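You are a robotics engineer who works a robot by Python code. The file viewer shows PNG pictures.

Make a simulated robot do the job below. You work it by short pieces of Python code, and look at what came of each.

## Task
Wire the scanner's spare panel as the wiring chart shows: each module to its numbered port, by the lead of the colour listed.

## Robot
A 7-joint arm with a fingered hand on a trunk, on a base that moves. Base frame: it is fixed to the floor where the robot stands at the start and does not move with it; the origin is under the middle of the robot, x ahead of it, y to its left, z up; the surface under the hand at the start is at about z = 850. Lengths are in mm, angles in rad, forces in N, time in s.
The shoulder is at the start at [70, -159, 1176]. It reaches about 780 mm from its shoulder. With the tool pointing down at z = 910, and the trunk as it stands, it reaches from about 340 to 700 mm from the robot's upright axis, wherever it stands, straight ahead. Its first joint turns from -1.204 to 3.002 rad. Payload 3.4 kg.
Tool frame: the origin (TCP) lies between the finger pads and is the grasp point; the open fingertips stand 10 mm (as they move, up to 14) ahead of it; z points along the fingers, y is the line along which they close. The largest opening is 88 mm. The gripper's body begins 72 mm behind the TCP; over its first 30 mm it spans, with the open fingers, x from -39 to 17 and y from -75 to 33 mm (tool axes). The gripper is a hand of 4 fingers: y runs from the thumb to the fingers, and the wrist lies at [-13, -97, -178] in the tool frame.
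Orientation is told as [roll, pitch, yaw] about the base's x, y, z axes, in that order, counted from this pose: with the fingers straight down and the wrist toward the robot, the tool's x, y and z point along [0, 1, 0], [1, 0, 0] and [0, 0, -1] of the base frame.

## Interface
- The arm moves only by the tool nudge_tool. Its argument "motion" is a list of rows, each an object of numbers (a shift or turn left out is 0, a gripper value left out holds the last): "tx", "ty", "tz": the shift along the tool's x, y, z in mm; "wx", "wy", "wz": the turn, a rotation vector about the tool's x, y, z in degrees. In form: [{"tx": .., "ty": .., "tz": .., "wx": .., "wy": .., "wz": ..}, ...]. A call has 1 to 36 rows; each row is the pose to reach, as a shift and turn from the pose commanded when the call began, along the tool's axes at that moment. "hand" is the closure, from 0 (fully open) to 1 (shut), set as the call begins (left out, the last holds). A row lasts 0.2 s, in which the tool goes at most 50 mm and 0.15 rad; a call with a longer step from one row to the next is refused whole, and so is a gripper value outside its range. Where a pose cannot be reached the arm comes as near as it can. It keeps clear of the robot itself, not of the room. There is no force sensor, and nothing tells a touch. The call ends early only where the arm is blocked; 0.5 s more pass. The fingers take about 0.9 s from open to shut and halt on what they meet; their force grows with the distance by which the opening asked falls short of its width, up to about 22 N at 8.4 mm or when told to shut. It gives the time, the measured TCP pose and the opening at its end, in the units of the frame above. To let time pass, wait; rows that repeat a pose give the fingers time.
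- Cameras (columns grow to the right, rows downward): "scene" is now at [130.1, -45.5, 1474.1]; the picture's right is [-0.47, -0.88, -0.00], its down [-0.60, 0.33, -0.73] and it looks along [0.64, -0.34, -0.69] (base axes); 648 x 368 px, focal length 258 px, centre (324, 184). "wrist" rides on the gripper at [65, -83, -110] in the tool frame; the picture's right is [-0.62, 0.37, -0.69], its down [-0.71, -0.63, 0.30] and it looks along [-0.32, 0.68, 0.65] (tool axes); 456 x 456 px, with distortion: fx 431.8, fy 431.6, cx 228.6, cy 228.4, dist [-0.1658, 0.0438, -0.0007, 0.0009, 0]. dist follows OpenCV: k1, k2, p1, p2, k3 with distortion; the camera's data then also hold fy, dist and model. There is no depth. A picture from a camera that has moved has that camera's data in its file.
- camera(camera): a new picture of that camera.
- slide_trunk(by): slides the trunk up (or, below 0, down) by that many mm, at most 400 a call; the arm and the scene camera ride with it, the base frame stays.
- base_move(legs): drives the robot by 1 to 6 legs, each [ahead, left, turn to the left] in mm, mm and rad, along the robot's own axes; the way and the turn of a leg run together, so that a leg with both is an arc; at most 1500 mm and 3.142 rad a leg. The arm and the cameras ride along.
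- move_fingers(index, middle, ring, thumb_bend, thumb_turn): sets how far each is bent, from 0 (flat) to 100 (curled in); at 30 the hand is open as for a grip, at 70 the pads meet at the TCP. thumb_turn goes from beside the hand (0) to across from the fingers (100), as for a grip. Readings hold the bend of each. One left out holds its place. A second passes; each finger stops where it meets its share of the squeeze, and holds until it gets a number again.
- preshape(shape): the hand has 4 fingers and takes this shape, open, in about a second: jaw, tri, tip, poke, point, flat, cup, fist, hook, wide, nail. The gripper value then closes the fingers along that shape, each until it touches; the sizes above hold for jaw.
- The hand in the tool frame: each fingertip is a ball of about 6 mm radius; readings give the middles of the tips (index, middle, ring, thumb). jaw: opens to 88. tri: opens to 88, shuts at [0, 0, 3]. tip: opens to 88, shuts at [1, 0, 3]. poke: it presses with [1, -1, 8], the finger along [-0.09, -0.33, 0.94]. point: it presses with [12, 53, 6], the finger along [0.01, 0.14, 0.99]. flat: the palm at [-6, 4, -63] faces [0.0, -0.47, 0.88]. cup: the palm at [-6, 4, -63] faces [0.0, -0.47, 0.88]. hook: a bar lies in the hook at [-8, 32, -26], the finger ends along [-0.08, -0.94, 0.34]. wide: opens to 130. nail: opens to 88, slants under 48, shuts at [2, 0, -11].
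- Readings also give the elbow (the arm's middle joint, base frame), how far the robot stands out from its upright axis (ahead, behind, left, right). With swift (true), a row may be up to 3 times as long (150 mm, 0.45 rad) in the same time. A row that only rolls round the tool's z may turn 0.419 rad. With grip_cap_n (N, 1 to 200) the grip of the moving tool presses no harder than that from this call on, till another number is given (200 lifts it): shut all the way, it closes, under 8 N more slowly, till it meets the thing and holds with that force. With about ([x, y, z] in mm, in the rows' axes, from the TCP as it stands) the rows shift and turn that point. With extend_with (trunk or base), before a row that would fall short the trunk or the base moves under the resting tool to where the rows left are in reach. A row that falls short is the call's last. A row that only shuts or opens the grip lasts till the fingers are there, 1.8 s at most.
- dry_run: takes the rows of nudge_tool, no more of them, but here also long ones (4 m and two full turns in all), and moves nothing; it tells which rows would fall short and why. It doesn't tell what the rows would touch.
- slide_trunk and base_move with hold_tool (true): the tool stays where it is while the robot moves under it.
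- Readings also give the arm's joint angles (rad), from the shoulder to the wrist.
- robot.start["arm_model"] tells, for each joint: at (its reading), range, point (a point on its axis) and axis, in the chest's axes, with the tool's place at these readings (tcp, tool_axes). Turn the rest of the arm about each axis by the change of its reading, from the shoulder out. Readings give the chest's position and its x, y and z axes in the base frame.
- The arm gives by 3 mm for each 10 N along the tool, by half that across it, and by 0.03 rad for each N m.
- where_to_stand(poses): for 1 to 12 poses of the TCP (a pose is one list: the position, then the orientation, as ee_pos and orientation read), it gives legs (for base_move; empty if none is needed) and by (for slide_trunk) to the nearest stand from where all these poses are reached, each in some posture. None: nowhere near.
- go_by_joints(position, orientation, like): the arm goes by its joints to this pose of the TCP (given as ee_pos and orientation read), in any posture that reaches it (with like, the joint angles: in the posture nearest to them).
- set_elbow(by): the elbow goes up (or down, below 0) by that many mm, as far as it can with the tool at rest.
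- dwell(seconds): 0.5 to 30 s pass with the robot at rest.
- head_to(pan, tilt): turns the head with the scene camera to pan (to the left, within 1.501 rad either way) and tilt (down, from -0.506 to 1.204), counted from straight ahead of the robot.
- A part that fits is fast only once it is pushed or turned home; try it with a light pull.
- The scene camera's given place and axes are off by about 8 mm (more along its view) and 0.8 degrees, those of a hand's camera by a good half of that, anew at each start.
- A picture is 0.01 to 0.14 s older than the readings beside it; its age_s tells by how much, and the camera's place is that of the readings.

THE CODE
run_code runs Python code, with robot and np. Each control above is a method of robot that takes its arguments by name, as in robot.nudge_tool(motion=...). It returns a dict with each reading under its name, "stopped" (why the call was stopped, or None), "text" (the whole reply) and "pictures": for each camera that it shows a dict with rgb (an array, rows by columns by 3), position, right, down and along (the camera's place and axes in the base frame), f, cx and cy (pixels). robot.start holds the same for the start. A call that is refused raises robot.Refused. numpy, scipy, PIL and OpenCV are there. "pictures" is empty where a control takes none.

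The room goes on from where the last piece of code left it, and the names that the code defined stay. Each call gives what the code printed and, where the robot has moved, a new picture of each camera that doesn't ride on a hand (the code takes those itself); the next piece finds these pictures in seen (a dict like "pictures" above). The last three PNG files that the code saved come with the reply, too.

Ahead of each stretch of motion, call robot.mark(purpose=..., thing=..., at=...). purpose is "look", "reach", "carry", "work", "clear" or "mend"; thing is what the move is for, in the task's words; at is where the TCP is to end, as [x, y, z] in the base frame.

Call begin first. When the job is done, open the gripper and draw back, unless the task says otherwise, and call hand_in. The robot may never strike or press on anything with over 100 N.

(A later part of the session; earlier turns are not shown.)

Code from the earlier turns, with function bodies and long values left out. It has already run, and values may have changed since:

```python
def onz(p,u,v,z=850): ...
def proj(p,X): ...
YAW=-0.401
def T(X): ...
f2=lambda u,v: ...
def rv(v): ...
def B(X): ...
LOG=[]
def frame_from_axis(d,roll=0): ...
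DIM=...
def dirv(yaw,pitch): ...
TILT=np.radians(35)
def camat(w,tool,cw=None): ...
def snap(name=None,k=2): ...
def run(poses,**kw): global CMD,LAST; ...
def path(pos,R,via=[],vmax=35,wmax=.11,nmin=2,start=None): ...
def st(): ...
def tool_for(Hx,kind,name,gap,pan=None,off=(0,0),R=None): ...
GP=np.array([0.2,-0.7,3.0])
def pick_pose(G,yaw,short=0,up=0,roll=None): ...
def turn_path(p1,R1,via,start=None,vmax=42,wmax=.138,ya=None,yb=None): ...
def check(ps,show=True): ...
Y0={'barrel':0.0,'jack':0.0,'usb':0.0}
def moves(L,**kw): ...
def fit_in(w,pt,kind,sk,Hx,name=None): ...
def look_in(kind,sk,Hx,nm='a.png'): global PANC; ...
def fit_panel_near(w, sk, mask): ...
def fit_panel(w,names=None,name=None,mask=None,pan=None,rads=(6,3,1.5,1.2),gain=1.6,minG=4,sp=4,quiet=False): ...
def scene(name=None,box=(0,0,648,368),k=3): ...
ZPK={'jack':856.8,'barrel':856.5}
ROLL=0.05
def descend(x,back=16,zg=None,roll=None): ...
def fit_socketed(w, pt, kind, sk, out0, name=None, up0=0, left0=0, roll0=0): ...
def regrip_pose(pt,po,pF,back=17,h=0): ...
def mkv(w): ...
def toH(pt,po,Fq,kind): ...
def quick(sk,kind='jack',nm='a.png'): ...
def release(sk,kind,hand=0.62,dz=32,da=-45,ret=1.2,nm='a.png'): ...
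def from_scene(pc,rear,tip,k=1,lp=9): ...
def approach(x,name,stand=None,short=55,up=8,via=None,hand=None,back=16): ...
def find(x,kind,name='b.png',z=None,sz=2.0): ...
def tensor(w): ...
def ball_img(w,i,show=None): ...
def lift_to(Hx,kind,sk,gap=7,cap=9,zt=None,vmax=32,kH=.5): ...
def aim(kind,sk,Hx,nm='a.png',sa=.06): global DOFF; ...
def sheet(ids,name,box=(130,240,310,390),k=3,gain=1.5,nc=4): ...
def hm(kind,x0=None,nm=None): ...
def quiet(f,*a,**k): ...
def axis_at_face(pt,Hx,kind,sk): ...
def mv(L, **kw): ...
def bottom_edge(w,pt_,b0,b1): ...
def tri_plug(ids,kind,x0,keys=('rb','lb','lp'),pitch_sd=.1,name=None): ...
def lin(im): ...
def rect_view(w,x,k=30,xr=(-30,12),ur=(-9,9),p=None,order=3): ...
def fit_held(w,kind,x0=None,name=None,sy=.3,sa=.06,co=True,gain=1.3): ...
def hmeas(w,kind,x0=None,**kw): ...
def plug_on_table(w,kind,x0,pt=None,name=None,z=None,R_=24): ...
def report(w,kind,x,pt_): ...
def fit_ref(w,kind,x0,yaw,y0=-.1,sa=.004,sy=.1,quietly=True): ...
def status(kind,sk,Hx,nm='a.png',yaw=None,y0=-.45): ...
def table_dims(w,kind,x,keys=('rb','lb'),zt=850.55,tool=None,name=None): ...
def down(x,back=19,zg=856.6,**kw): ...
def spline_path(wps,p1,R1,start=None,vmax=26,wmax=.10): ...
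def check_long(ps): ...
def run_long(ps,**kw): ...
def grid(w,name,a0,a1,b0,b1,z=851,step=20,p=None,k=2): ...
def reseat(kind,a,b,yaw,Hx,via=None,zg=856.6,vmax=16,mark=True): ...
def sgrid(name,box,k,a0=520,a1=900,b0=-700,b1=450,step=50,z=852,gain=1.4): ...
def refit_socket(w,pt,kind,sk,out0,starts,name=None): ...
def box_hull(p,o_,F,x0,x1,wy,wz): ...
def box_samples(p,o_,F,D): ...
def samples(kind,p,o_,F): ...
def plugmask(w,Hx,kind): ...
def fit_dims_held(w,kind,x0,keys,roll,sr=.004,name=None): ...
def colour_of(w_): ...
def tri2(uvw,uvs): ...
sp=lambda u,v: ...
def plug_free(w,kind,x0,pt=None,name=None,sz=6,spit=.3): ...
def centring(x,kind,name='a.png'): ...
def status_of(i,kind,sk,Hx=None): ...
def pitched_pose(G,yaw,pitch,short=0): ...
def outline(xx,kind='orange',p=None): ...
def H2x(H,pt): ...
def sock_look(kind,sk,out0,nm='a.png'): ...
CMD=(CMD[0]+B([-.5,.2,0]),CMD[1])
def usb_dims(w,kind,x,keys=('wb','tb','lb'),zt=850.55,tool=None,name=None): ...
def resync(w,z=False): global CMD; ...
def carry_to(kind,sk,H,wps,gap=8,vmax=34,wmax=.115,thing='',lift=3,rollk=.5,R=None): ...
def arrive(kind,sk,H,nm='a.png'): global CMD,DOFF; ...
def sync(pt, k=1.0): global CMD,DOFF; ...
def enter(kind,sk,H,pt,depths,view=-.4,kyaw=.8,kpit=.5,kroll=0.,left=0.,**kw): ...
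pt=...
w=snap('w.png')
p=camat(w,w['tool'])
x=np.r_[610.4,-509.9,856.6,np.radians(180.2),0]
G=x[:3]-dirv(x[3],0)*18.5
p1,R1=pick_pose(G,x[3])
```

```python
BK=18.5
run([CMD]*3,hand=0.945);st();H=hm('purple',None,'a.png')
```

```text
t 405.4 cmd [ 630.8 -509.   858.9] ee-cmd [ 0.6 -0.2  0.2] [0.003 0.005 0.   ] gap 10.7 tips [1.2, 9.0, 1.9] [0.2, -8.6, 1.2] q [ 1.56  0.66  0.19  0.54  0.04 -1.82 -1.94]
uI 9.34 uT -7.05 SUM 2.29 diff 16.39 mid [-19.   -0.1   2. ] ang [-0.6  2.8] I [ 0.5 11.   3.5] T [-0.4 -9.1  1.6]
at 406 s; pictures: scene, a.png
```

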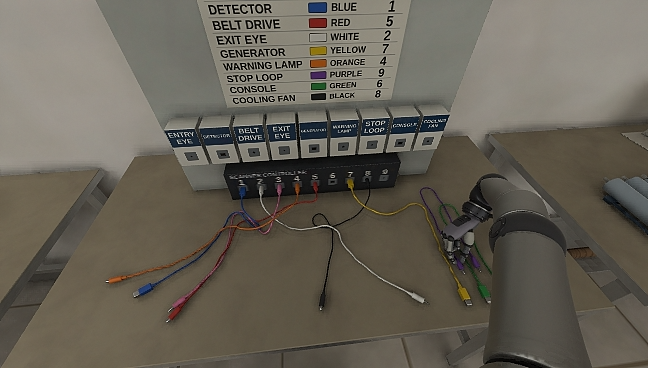

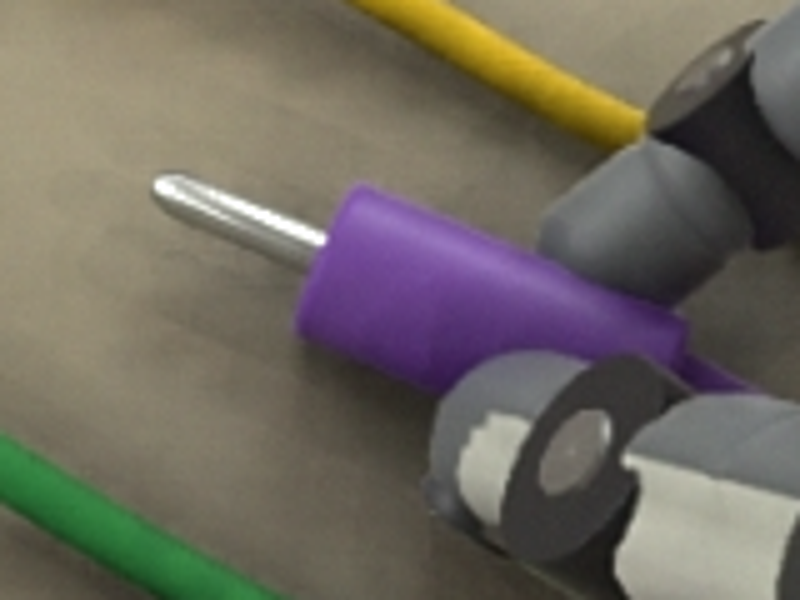

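```python
c1=CMD[0]-[0,0,1.4]
run([(c1,CMD[1])]*2,hand=0.895);run([CMD]*2,hand=0.94);st();H=hm('purple',H,'a.png')
```

```text
t 407.6 cmd [ 630.8 -509.   857.5] ee-cmd [ 0.5 -0.1  1.2] [ 0.001  0.005 -0.002] gap 9.3 tips [6.9, 7.6, 3.3] [-0.6, -8.3, 2.2] q [ 1.56  0.66  0.19  0.54  0.04 -1.82 -1.94]
uI 11.03 uT -6.48 SUM 4.54 diff 17.51 mid [-18.5  -0.5   3.3] ang [-7.6  9.7] I [ 4.8 11.6  6.5] T [-0.2 -8.8  1.7]
at 408 s; pictures: scene, a.png
```

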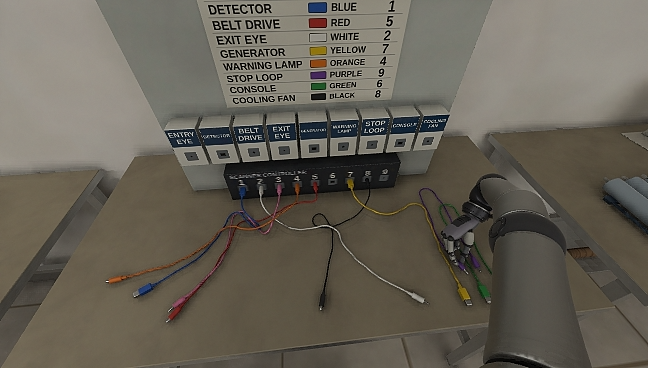

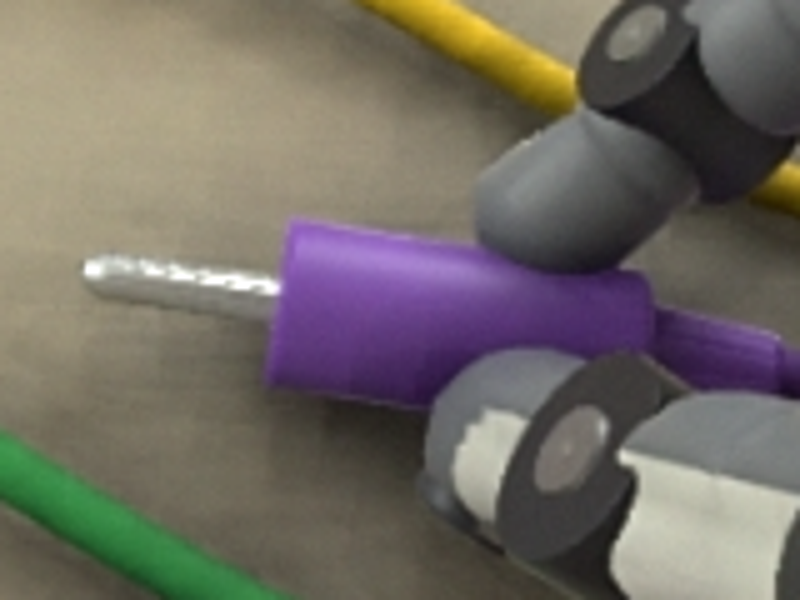

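```python
robot.mark(purpose='mend',thing='purple plug turned in the pinch: grip it again',at=CMD[0].tolist())
run([(CMD[0]+[0,0,2.5],CMD[1]),(CMD[0]+[0,0,3.5],CMD[1])],hand=0.81);st()
w=snap();x3,med=plug_on_table(w,'purple',np.r_[x[:3],x[3]+.1,0],R_=14);x2=centring(x3,'purple')
```

```text
t 409.3 cmd [ 630.8 -509.   861. ] ee-cmd [-0.8  1.5 -0.3] [ 0.002  0.005 -0.001] gap 15.1 tips [-0.1, 13.8, 2.6] [0.7, -14.7, 2.7] q [ 1.57  0.66  0.19  0.56  0.03 -1.81 -1.94]
plug [ 608.5 -512.7  857.1] yaw,pitch [190.2  -0.9] n 53 med 0.13
plug [ 608.4 -512.5  856.7] yaw,pitch [190.7  -0.4] n 50 med 0.14
I [-22.5 -14.6   0.9] T [-18.8  15.4   3.4] hand yaw 180.2
at 409 s; pictures: scene, a.png
```

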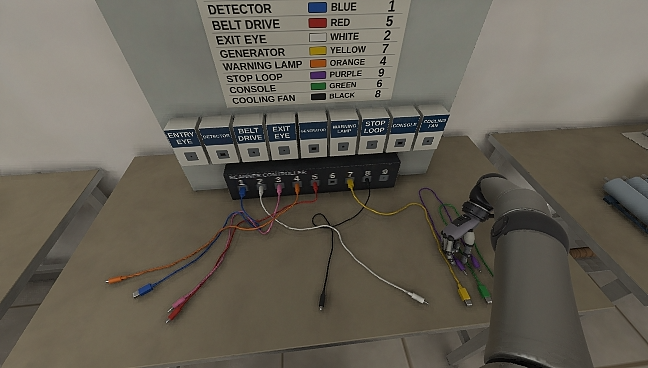

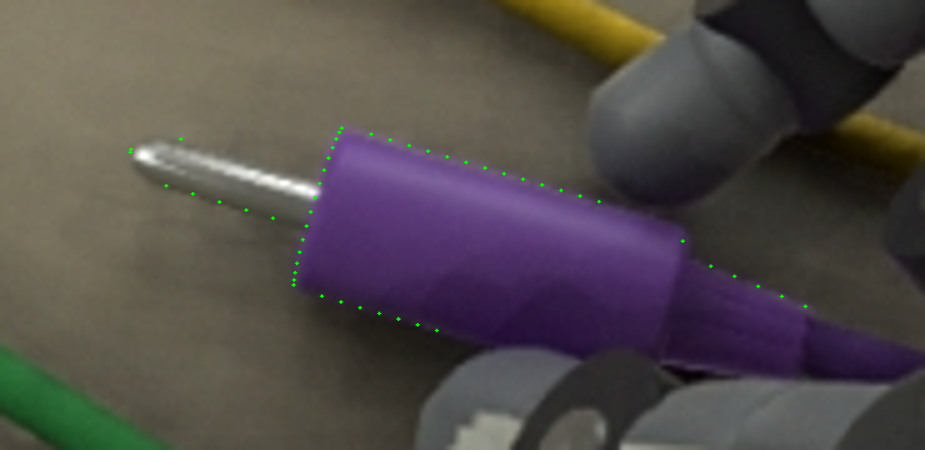

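```python
resync(LOG[-1])
G=x2[:3]-dirv(x2[3],0)*18.3;G[2]=856.3;p1,R1=pick_pose(G,np.radians(189.5))
ps=path(p1,R1,via=[p1+[0,0,2.5]],vmax=4,wmax=.06,nmin=3)
if check(ps):
    run(ps);st();run([CMD]*3,hand=0.94);st();H=hm('purple',None,'a.png')
```

```text
5 rows; every row is in reach | model end q [ 1.58  0.62  0.17  0.58 -0.04 -1.81 -2.06] margin 0.2
t 410.8 cmd [ 628.1 -508.   858.6] ee-cmd [0.2 1.5 1.4] [ 0.011  0.004 -0.003] gap 16.3 tips [-0.3, 12.7, 2.7] [-0.2, -15.5, 1.6] q [ 1.58  0.62  0.17  0.58 -0.04 -1.82 -2.05]
t 412.5 cmd [ 628.1 -508.   858.6] ee-cmd [-0.1  1.3 -0.4] [ 0.009  0.007 -0.001] gap 8.7 tips [2.9, 6.9, 3.0] [1.1, -11.7, 2.0] q [ 1.58  0.62  0.17  0.59 -0.04 -1.82 -2.05]
uI 9.47 uT -7.83 SUM 1.64 diff 17.30 mid [-18.2  -0.4   0.8] ang [-6.9  1.5] I [1.5 8.8 4.2] T [ -0.5 -12.1   1.5]
at 412 s; pictures: scene, a.png
```

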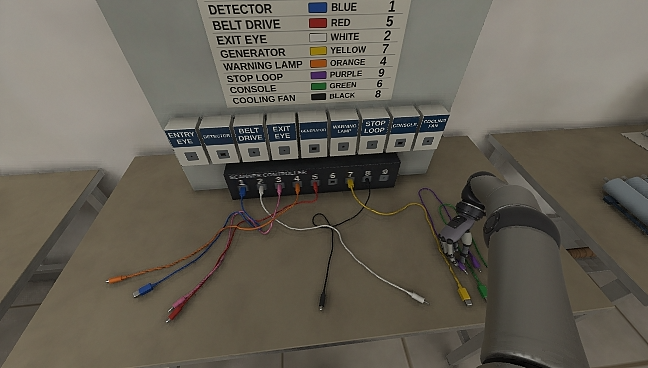

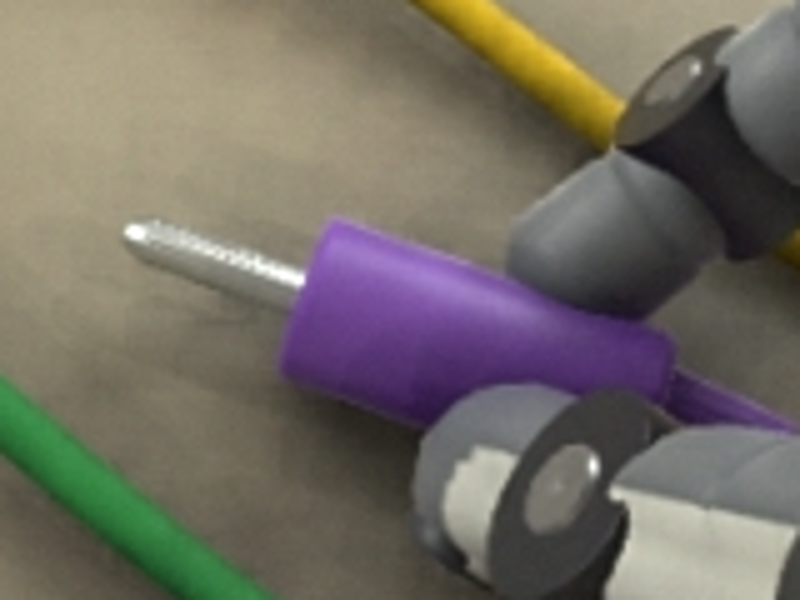

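```python
Hp=H.copy();Hp[3]=np.radians(-3);Hp[4]=TILT+.03
ps=carry_to('purple','p9',Hp,[(638,-497,884,181),(660,-457,899,142),(700,-417,904,95),(760,-393,908,45),(812,-386,909,12)],gap=14,vmax=24,wmax=.105)
robot.mark(purpose='carry',thing='purple plug to port 9',at=ps[-1][0].tolist())
print('cam',T(ps[-1][0]+ps[-1][1]@[65,-83,-110]))
if check_long(ps):
    run_long(ps);st();H=hm('purple',None);H,pt=arrive('purple','p9',H)
```

```text
cam [ 847.768 -310.132 1034.764]
36 rows; every row is in reach
t 420.3 cmd [ 857.1 -387.3  903.7] ee-cmd [ 0.3 -0.7 -1.9] [ 0.003  0.005 -0.008] gap 5.0 tips [1.0, 6.6, 3.8] [1.1, -11.7, 2.0] q [ 1.81  0.6   0.81  1.46  0.98  1.23 -0.16]
uI 10.39 uT -5.35 SUM 5.05 diff 15.74 mid [-19.    0.5   5.6] ang [-3.8 -1.2] I [1.1 7.4 3.9] T [  0.  -11.6   1.9]
held [13.55 -3.18 17.75] yaw,pitch(,roll) [-4.9 -2.6] mid in plug [-19.    0.5   5.6] span 19.0 n 47 med 0.26
panel p8 p9 tool corr [ 0.36 -0.04  0.02] [ 0.001  0.001 -0.004] sd [0.1  0.09 0.27] n,med (61, 0.07)
tip rel socket (in,left,up) [-12.35  -1.13  -3.21] axis left,up deg [1.3 4.2] roll 2.6
DOFF [0.3 0.1 0.4] lag [ 0.5 -0.3 -0.7]
at 420 s; pictures: scene, a.png, b.png
```

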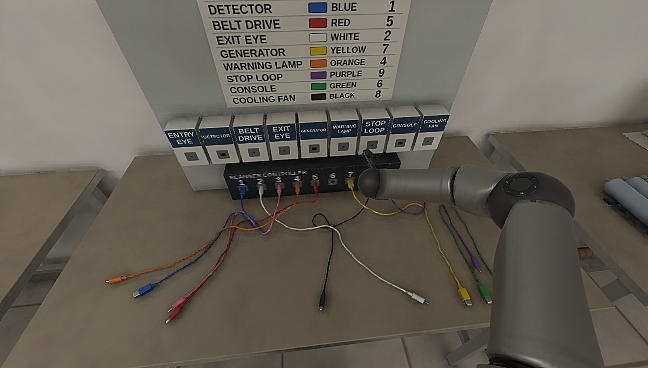

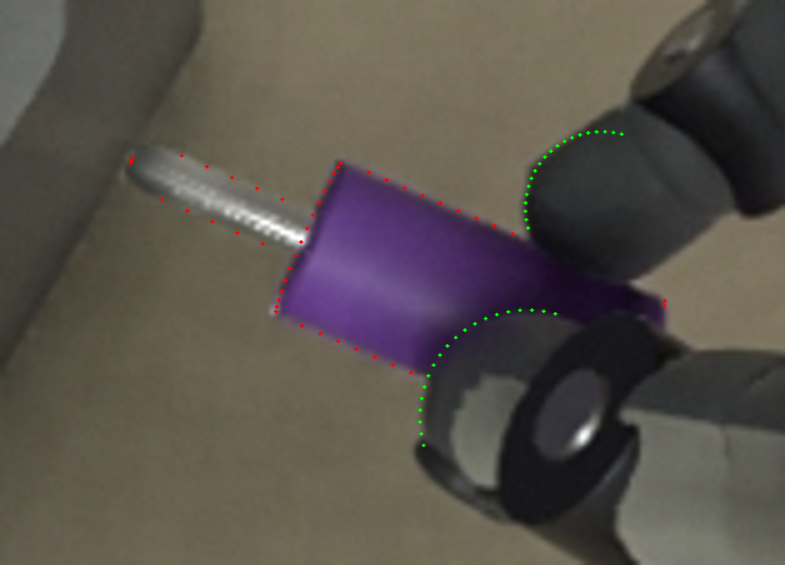

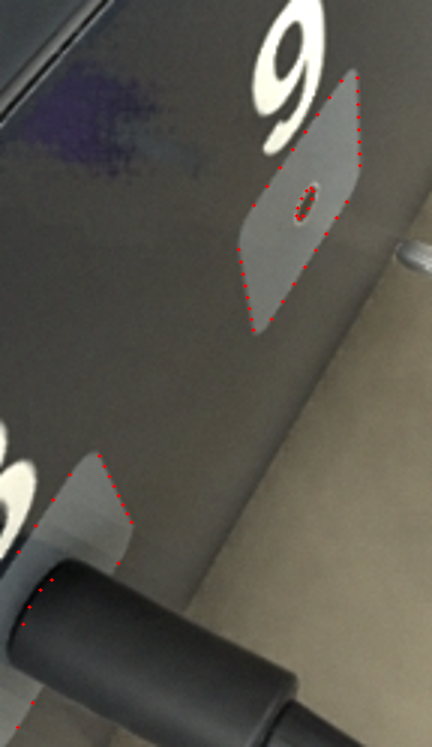

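```python
robot.mark(purpose='work',thing='purple plug into port 9',at=tool_for(H,'purple','p9',-14)[0].tolist())
mv([(2,.6,.2),(5,1.5,.6),(8.5,2,.8),(10.6,2,.8)]);H,pt=status('purple','p9',H,'a.png')
x2_,e2_,inf=fit_ref(LOG[-1],'purple',H,H[3],y0=-.1,sa=.05,sy=.05);print(np.round(axis_at_face(pt,x2_,'purple','p9')[:3],2),np.degrees([x2_[3],x2_[4]-TILT]).round(1),e2_.round(2),inf['med'])
```

```text
t 421.5 depth -3.3 view -1.76 perp 1.74 ang [-0.6  7.7] | SUM 7.23 diff 14.77 back 17.2 | lag [ 0.6 -0.3 -1. ] mid vs axis [-2.4  1.8] I [1.  8.1 3.8] T [ 0.  -9.8  1.9]
[-3.32 -1.54  2.01] [-3.  -6.9] [-17.11  -0.1    6.81] 0.020372839931619535
at 422 s; pictures: scene, a.png
```

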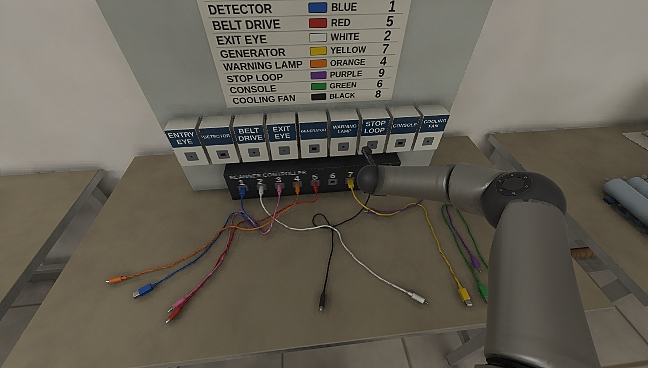

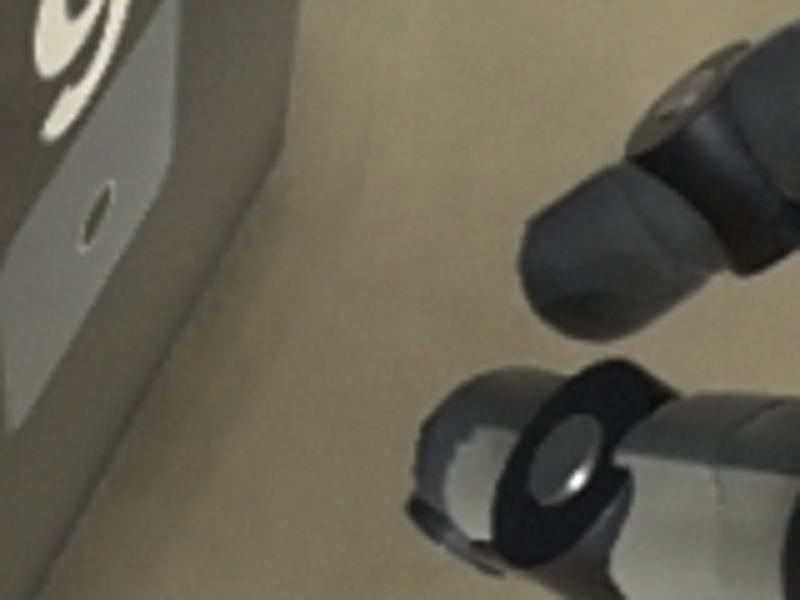

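```python
w=snap('w.png');pc=sgrid('s.png',(340,170,480,260),8,a0=500,gain=1.6)
```

```text
at 422 s; pictures: w.png, s.png
```

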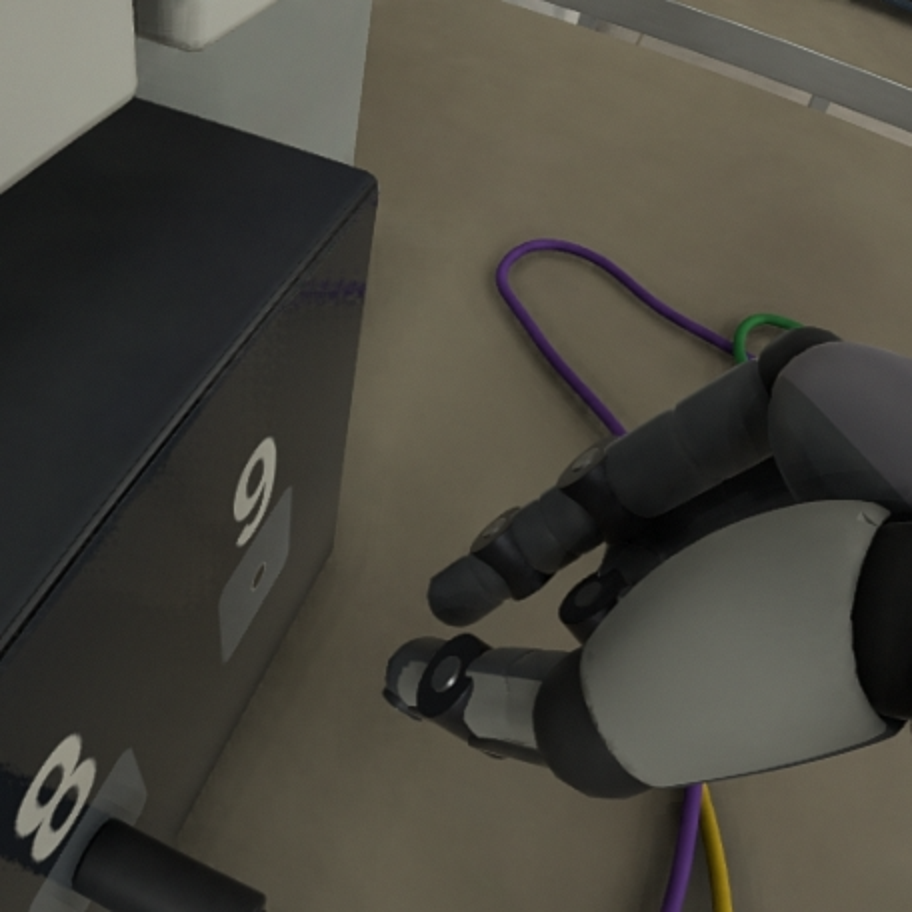

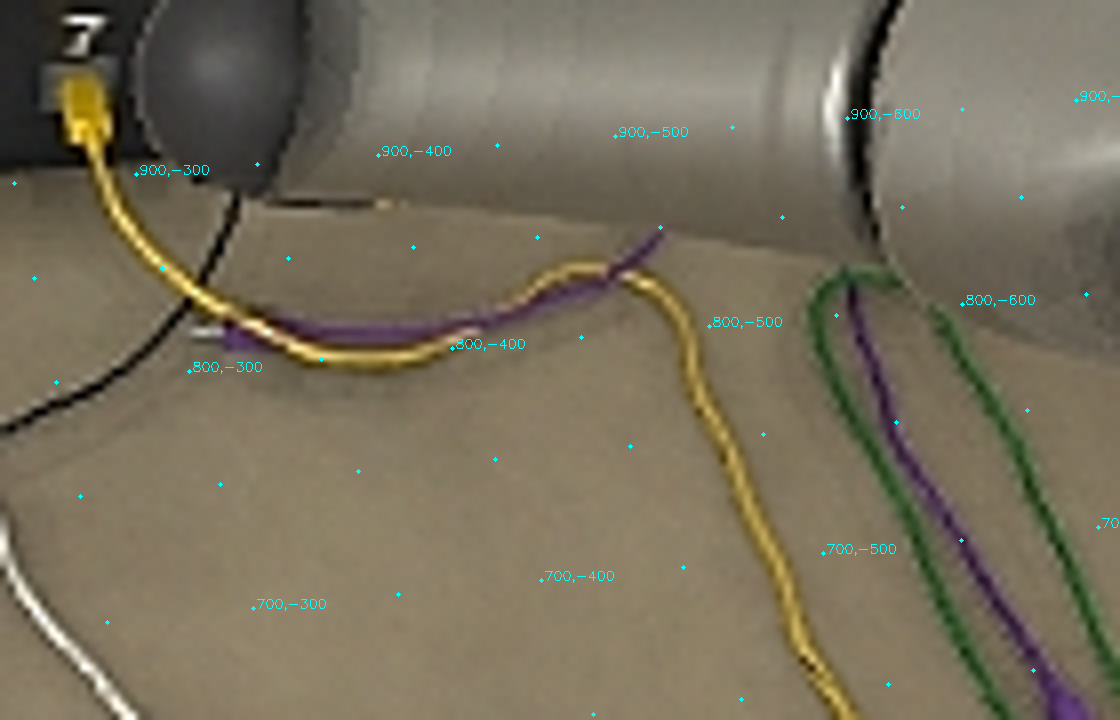

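```python
x=np.r_[816,-316,856.6,np.radians(82),0]
G=x[:3]-dirv(x[3],0)*18.5
p1,R1=pick_pose(G,x[3],short=48,up=8)
robot.mark(purpose='mend',thing='purple plug fell: pick it again',at=B(G).tolist())
ps=turn_path(p1,R1,[B([825,-385,925])],vmax=25,wmax=.12);print(T(p1),'wrist',T(p1+R1@[-13,-97,-178]),'idx',T(p1+R1@[5,45,-45]))
if check(ps): run(ps,hand=0.78);st()
w=snap('w.png')
```

```text
[ 812.086 -363.837  906.175] wrist [ 707.306 -462.965 1049.203] idx [ 855.536 -391.872  943.606]
15 rows; every row is in reach | model end q [ 2.14  0.73  0.18  1.49  0.83 -0.3  -1.05] margin 0.77
t 425.0 cmd [ 812.1 -363.8  906.2] ee-cmd [ 1.   0.4 -0.7] [ 0.002  0.002 -0.006] gap 15.1 tips [0.2, 15.1, 4.5] [-0.1, -15.8, 3.3] q [ 2.13  0.72  0.18  1.49  0.85 -0.3  -1.06]
at 425 s; pictures: scene, w.png
```

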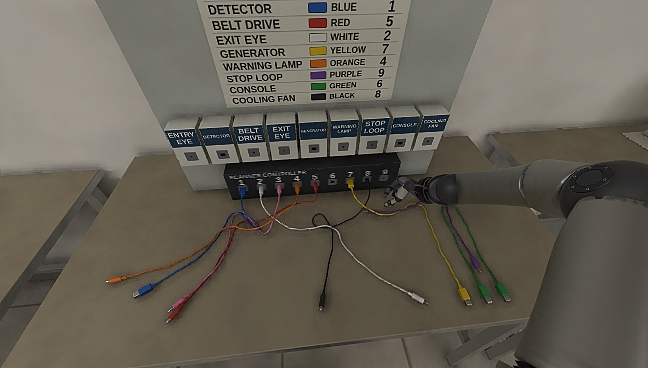

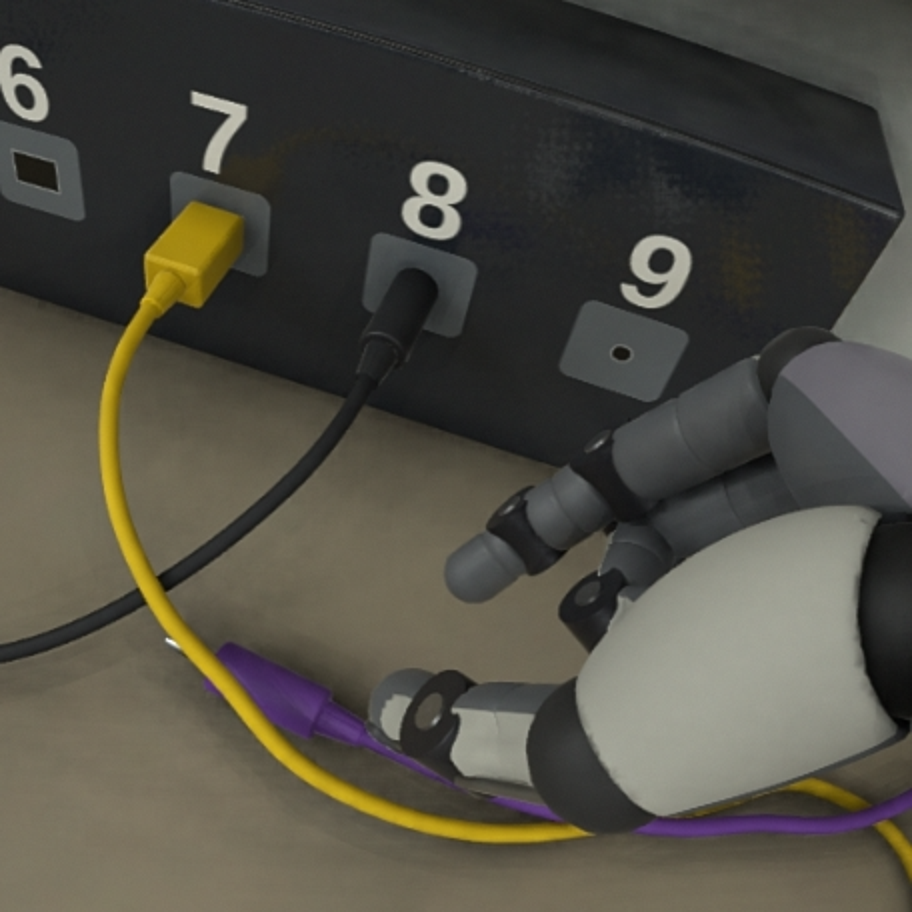

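```python
pt=fit_panel(w,rads=(6,3,1.5,1.2));p=camat(w,pt);pc=scene()
def cord3d(p,wpts,pc,spts):
    S=np.array(spts,float);S=np.concatenate([np.linspace(S[i],S[i+1],20) for i in range(len(S)-1)]);out=[]
    for uv in wpts:
        zs=np.arange(852,912,.5);X=np.array([onz(p,*f2(*uv),z) for z in zs]);U=proj(pc,X)
        d=np.linalg.norm(U[:,None]-S[None],axis=2).min(1);i=d.argmin();out.append(T(X[i]));print(T(X[i]).round(),round(d[i],1),'range',zs[d<d[i]+.5][[0,-1]])
    return out
sp=lambda u,v:(340+(u+.5)/8-.5,170+(v+.5)/8-.5)
print('yellow');cord3d(p,[(110,400),(135,560),(200,655),(270,745),(350,797),(470,832),(570,832)],pc,[sp(*q) for q in [(95,150),(115,210),(160,265),(220,310),(290,345),(360,358),(440,345),(520,300),(590,268)]])
print('black');cord3d(p,[(340,430),(260,515),(165,583),(30,648)],pc,[sp(*q) for q in [(235,200),(215,260),(190,305),(130,370),(60,405),(0,430)]])
a=T(onz(p,*f2(220,665),856.6));b=T(onz(p,*f2(322,715),856.6));x,med=plug_on_table(w,'purple',np.r_[a,np.arctan2(*(a-b)[1::-1]),0],pt=pt,R_=5,name='a.png')
```

```text
panel p6 p9 tool corr [ 0.43  0.29 -0.08] [ 0.004 -0.001 -0.004] sd [0.14 0.14 0.22] n,med (134, 0.08)
yellow
[ 846. -277.  894.] 0.2 range [891.  895.5]
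[ 817. -298.  884.] 0.0 range [881.5 885.5]
[ 807. -316.  873.] 0.1 range [870.  875.5]
[ 796. -336.  868.] 0.1 range [863.5 871.5]
[ 793. -354.  864.] 0.2 range [859. 869.]
[ 794. -380.  862.] 0.2 range [855.5 867. ]
[ 802. -402.  857.] 0.1 range [852.  864.5]
black
[ 862. -326.  890.] 3.3 range [878.5 899.5]
[ 836. -317.  885.] 0.0 range [882.  888.5]
[ 817. -304.  880.] 0.0 range [875.5 883.5]
[ 798. -281.  866.] 0.1 range [858.5 874.5]
plug [ 813.3 -316.9  856.4] yaw,pitch [82.6 -0.7] n 65 med 0.36
at 425 s; pictures: a.png
```

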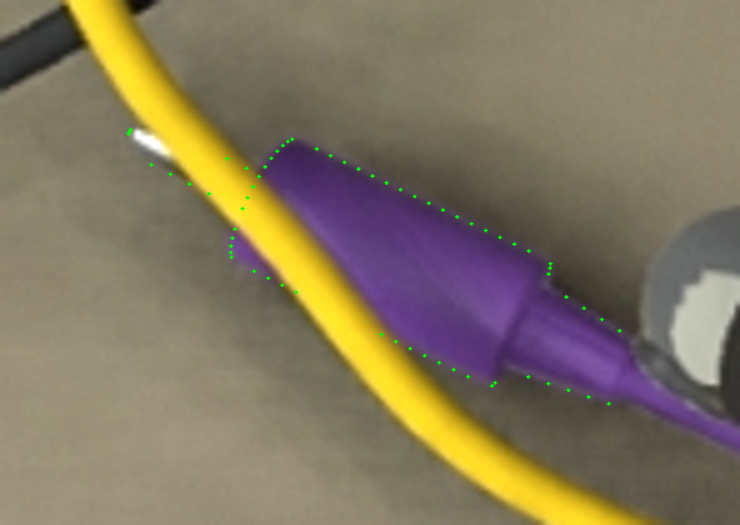

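```python
x=np.r_[813.3,-316.9,856.5,np.radians(82.6),0];sync(pt,.7)
Fq=frame_from_axis(dirv(x[3],0));G=x[:3]-Fq[:,0]*18.5
def at(al,lf,z):
    g=G+Fq@[al,lf,0];g[2]=z;return pick_pose(g,x[3])
ps=[at(-20,-6,892),at(-10,-11,881),at(-4,-10.5,872),at(-2,-7.5,868),at(-1,-4,865),at(0,-1.2,861),at(0,0,857.8),at(0,0,856.3)]
if check(ps): run(ps);st()
w=snap('w.png');x2=centring(x,'purple')
```

```text
8 rows; every row is in reach | model end q [ 1.93  0.76  0.38  1.45  0.88 -0.21 -1.21] margin 0.89
t 426.8 cmd [ 811.5 -337.2  858.6] ee-cmd [0.3 0.8 1.6] [ 0.006 -0.001 -0.006] gap 19.6 tips [0.4, 14.6, 2.9] [-0.1, -15.8, 3.3] q [ 1.94  0.77  0.38  1.46  0.87 -0.2  -1.19]
plug [ 808.6 -315.6  856.2] yaw,pitch [84.4 -0.3] n 35 med 0.28
I [-19.3 -20.4  -0.3] T [-19.4  11.8   2.3] hand yaw 82.6
at 427 s; pictures: scene, w.png, a.png
```

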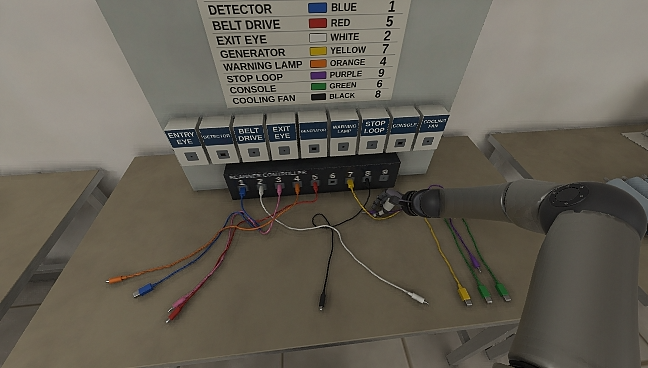

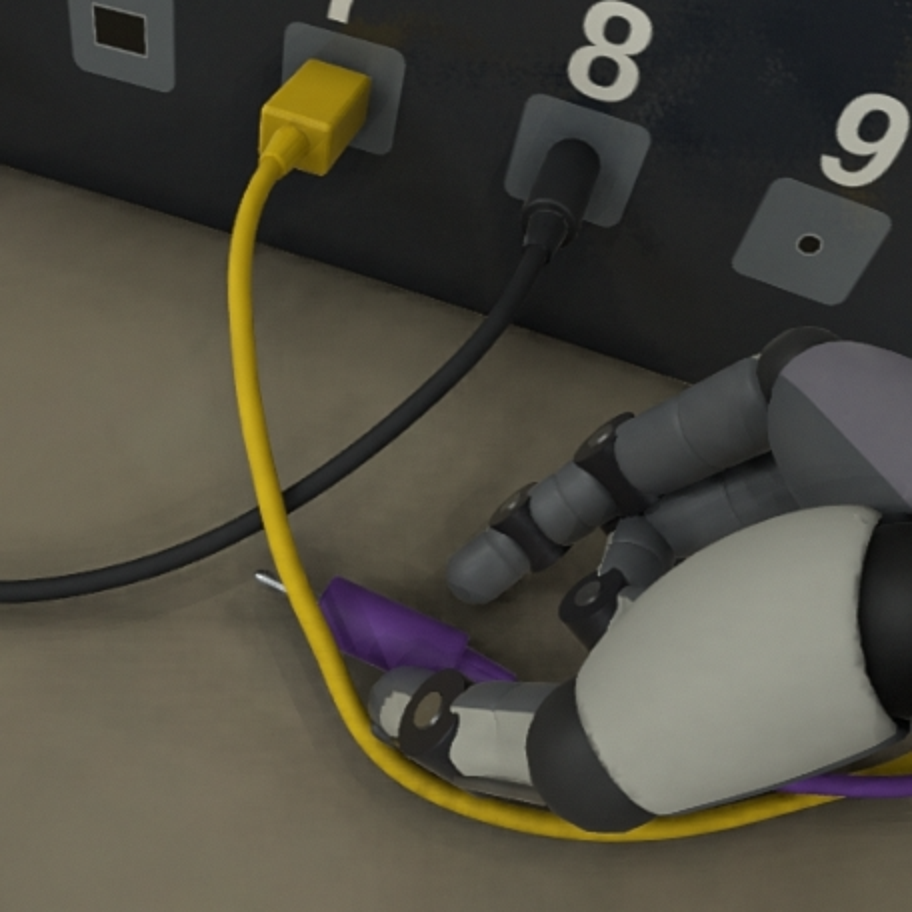

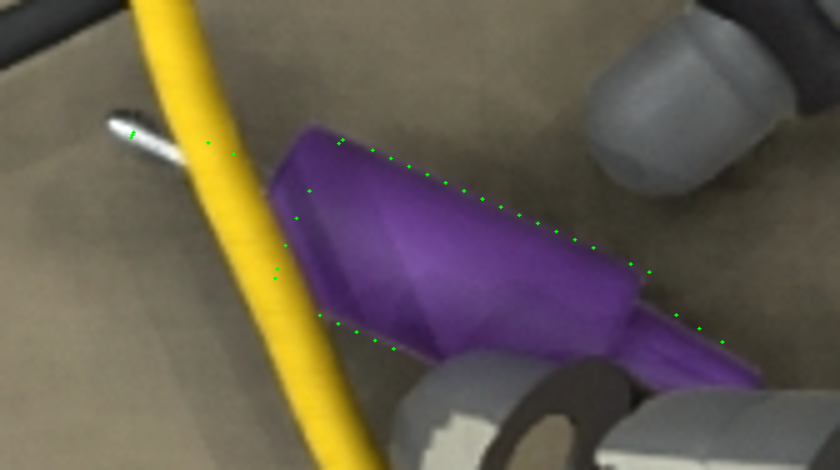

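```python
BK=21
run([(CMD[0]+B(Fq@[1.0,1.5,0]),CMD[1])]*3,hand=0.94);st();H=hm('purple',None,'a.png')
```

```text
t 428.2 cmd [ 810.1 -336.   858.6] ee-cmd [ 0.1 -2.1  1.6] [ 0.006 -0.001 -0.006] gap 6.5 tips [1.1, 8.4, 2.3] [-0.3, -9.7, 2.2] q [ 1.93  0.77  0.39  1.47  0.87 -0.19 -1.2 ]
uI 8.92 uT -6.61 SUM 2.31 diff 15.53 mid [-21.8   0.1   2.3] ang [1.2 7.6] I [0.8 8.8 3.6] T [ -0.1 -10.2   1.8]
at 428 s; pictures: scene, a.png
```

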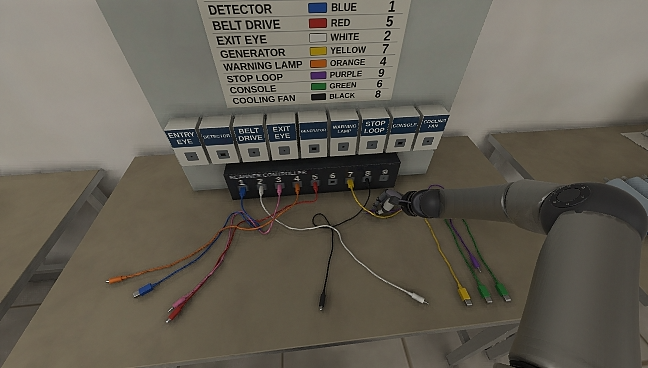

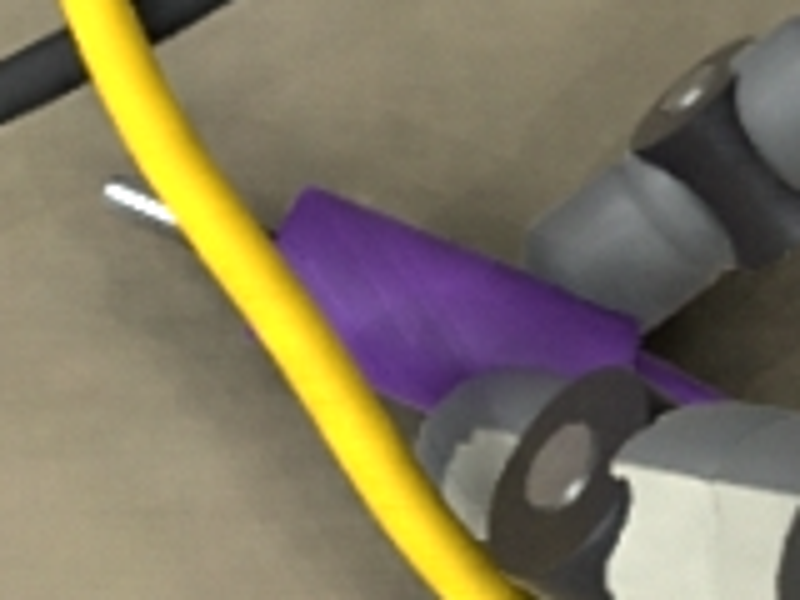

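```python
robot.mark(purpose='carry',thing='purple plug to port 9',at=tool_for(H,'purple','p9',8)[0].tolist())
zc=T(CMD[0])[2]+2.4
p1,R1=pick_pose(np.array([838,-391,zc-2.3]),np.radians(8))
pre=[(CMD[0]+[0,0,2.0],CMD[1])]
ps=pre+spline_path([(817,-352,zc,72),(826,-374,zc,44)],p1,R1,start=pre[-1],vmax=10,wmax=.1)
if check(ps): run(ps);st()
w=snap('w.png');H=hm('purple',None,'a.png');pt=fit_panel(LOG[-1],rads=(6,3,1.5,1.2));report(LOG[-1],'purple',H,pt)
```

```text
17 rows; every row is in reach | model end q [ 1.48  0.85  1.19  1.57  0.61  1.22 -0.37] margin 0.79
t 432.2 cmd [ 836.2 -392.1  861. ] ee-cmd [ 1.  -0.3 -0.4] [ 0.008 -0.    -0.001] gap 5.0 tips [1.5, 9.4, 3.6] [0.4, -11.1, 2.4] q [ 1.54  0.83  1.12  1.58  0.65  1.2  -0.35]
uI 9.52 uT -6.68 SUM 2.84 diff 16.21 mid [-21.7  -0.2   2.3] ang [-6.6  3.2] I [1.  9.1 3.8] T [  0.  -10.6   1.9]
panel p9 p9 tool corr [-0.51 -0.52  0.6 ] [0.001 0.001 0.   ] sd [0.19 0.18 0.21] n,med (42, 0.07)
front [ 858.83 -385.73  856.1 ] pitch -2.8 tip z 855.4 mid z 859.45
at 433 s; pictures: scene, w.png, a.png
```

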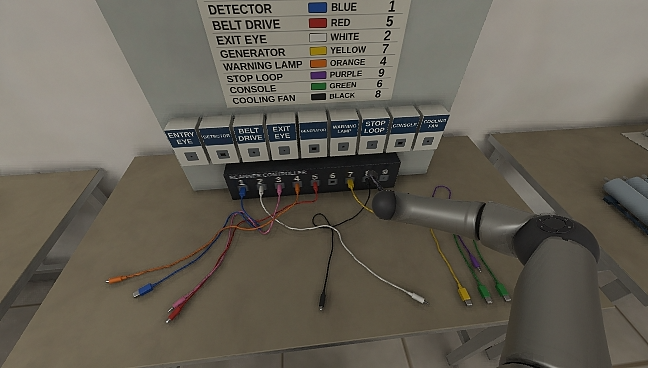

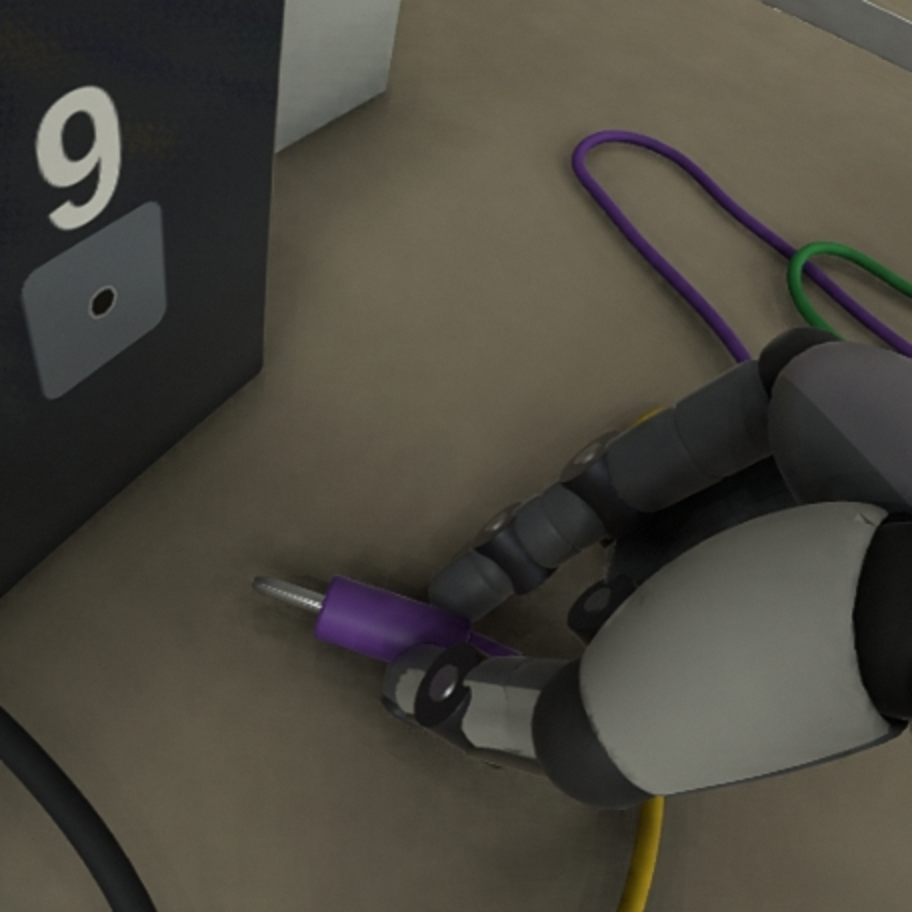

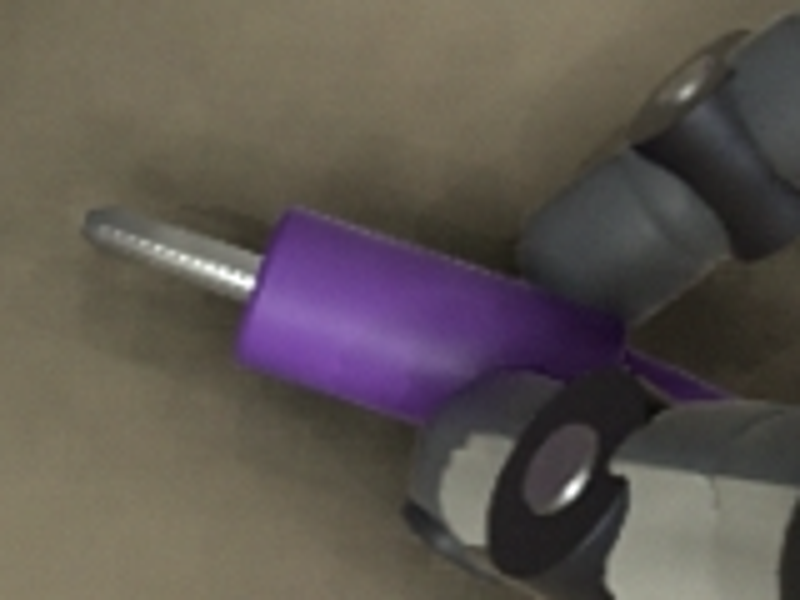

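```python
g0=T(CMD[0]+CMD[1]@GP);print(g0)
ps=[pick_pose(g0+[da,db,dz],np.radians(yw)) for da,db,dz,yw in ((1,0.3,-1.6,6),(3,1,-2.6,2),(5.5,2,-2.8,-2),(7,2.5,-2.8,-4))]
run(ps);st();H=hm('purple',H,'a.png');pt=fit_panel(LOG[-1],rads=(6,3,1.5,1.2));report(LOG[-1],'purple',H,pt)
```

```text
[ 838.    -391.     858.705]
t 436.9 cmd [ 843.1 -389.2  858.2] ee-cmd [-1.8 -0.7  1.7] [ 0.004 -0.001 -0.003] gap 6.7 tips [0.0, 10.2, 3.0] [-1.3, -9.9, 3.3] q [ 1.51  0.71  1.15  1.45  0.74  1.35 -0.23]
uI 9.26 uT -7.34 SUM 1.92 diff 16.60 mid [-20.9  -0.3   1.3] ang [-8.5  3.8] I [0.7 9.3 3.6] T [ -0.3 -10.9   1.6]
panel p9 p9 tool corr [-0.    0.08  1.76] [ 0.001 -0.001 -0.001] sd [0.16 0.2  0.25] n,med (42, 0.06)
front [ 864.75 -386.57  856.18] pitch -3.2 tip z 855.39 mid z 858.66
at 437 s; pictures: scene, a.png
```

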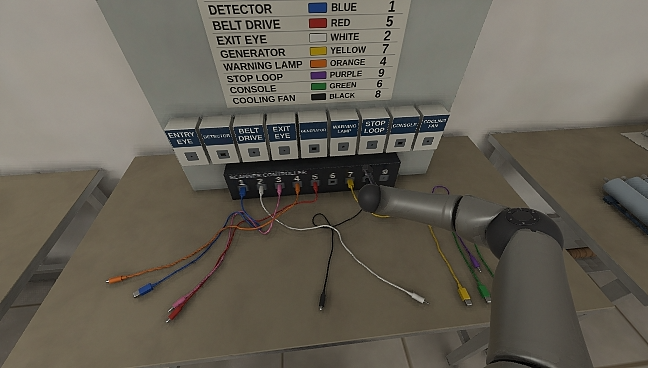

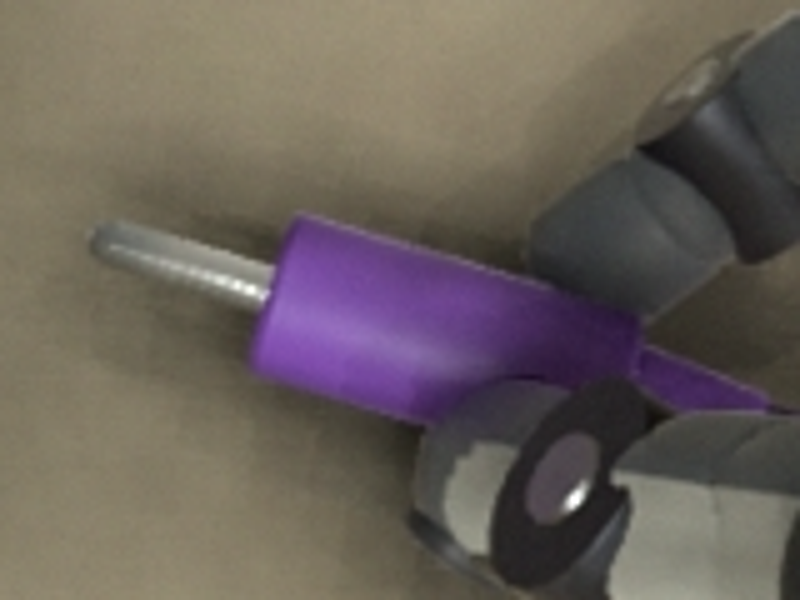

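```python
Hp=H.copy();Hp[3]=np.radians(-6.5);Hp[4]=TILT+np.radians(2.5)
_,R1=tool_for(Hp,'purple','p9',5);R1=rv(dirv(YAW,0)*ROLL)@R1;p1,R1=tool_for(H,'purple','p9',5,R=R1)
p1=p1+B([0.3,0,-.3])
ps=path(p1,R1,via=[CMD[0]+[0,0,18],p1+B([-12,0,0])],vmax=11)
run(ps);st();H,pt=status('purple','p9',H,'a.png')
```

```text
t 439.6 cmd [ 864.1 -386.3  904.8] ee-cmd [-0.3  0.3 -0. ] [ 0.002  0.004 -0.   ] gap 7.8 tips [0.0, 10.2, 3.0] [0.0, -11.4, 3.3] q [ 1.57  0.68  1.2   1.41  0.79  1.42 -0.27]
t 439.6 depth -4.3 view -2.52 perp 1.49 ang [-1.2  0.8] | SUM 3.29 diff 17.48 back 21.6 | lag [-0.6  0.1  0.2] mid vs axis [-1.5  1.9] I [0.8 9.8 3.7] T [  0.  -11.5   1.9]
at 440 s; pictures: scene, a.png
```

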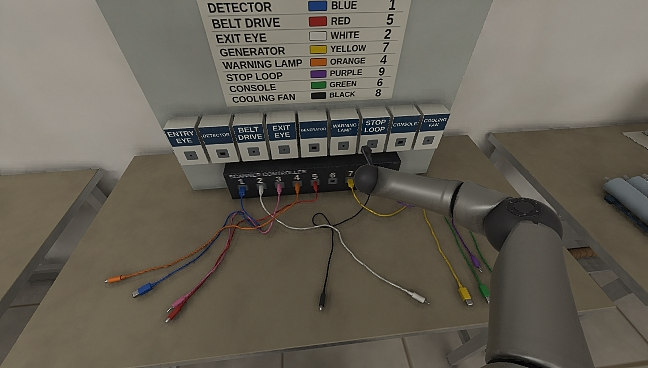

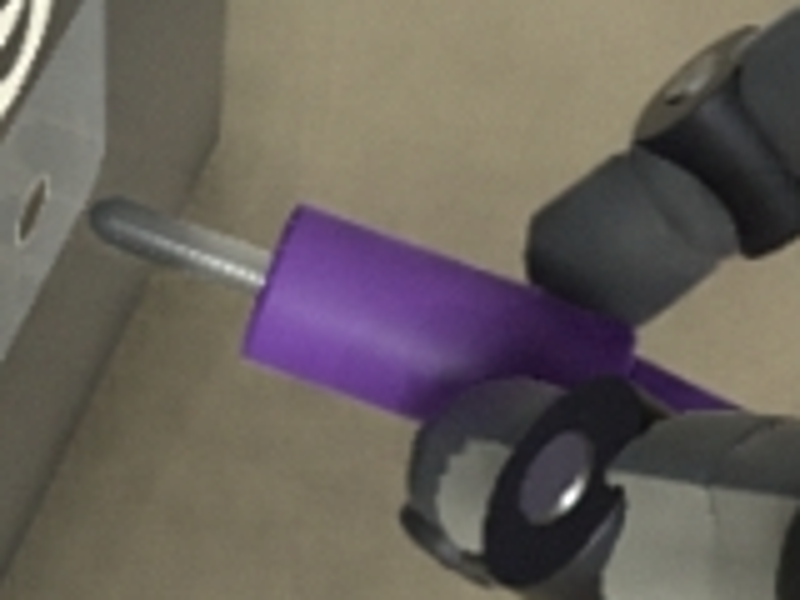

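```python
robot.mark(purpose='work',thing='purple plug into port 9',at=tool_for(H,'purple','p9',-14)[0].tolist())
mv([(1.5,1.3,-1.2),(3.6,1.7,-1.4)]);H,pt=status('purple','p9',H,'a.png')
```

```text
t 440.4 depth -1.3 view -1.67 perp 0.95 ang [-1.2  1.9] | SUM 3.46 diff 17.23 back 21.5 | lag [-1.3 -1.  -0.5] mid vs axis [-0.6  1.9] I [0.8 9.8 3.7] T [  0.1 -11.2   2. ]
at 440 s; pictures: scene, a.png
```

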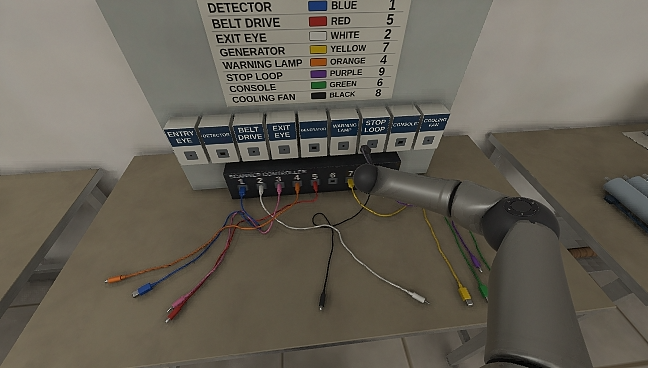

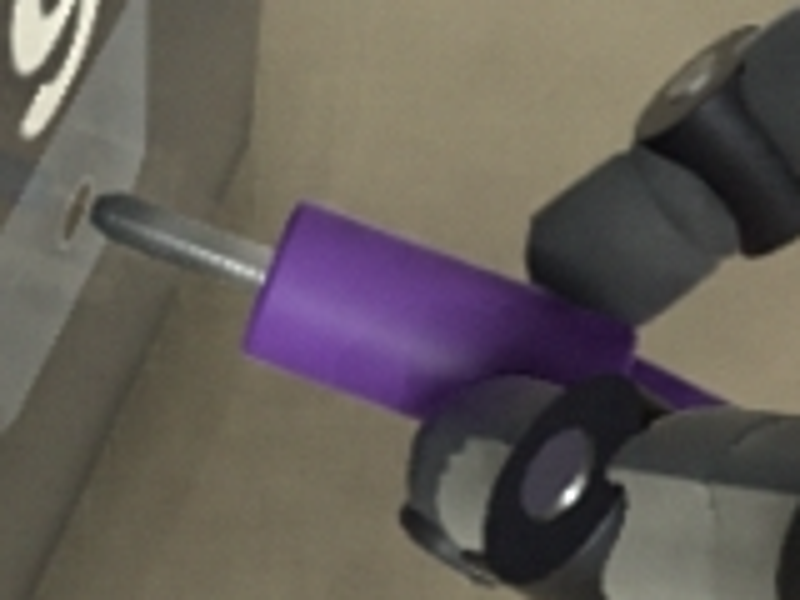

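```python
mv([(0.3,.6,-1.0),(1.6,.7,-1.0),(3.4,.7,-1.0),(5.4,.6,-1.0)]);H,pt=status('purple','p9',H,'a.png')
```

```text
t 441.8 depth 2.3 view 3.25 perp 2.07 ang [-1.   0.3] | SUM -2.42 diff 13.96 back 18.9 | lag [-0.3 -0.2 -0.7] mid vs axis [0.6 1.6] I [0.8 8.7 3.6] T [ 0.1 -8.6  1.9]
at 442 s; pictures: scene, a.png
```

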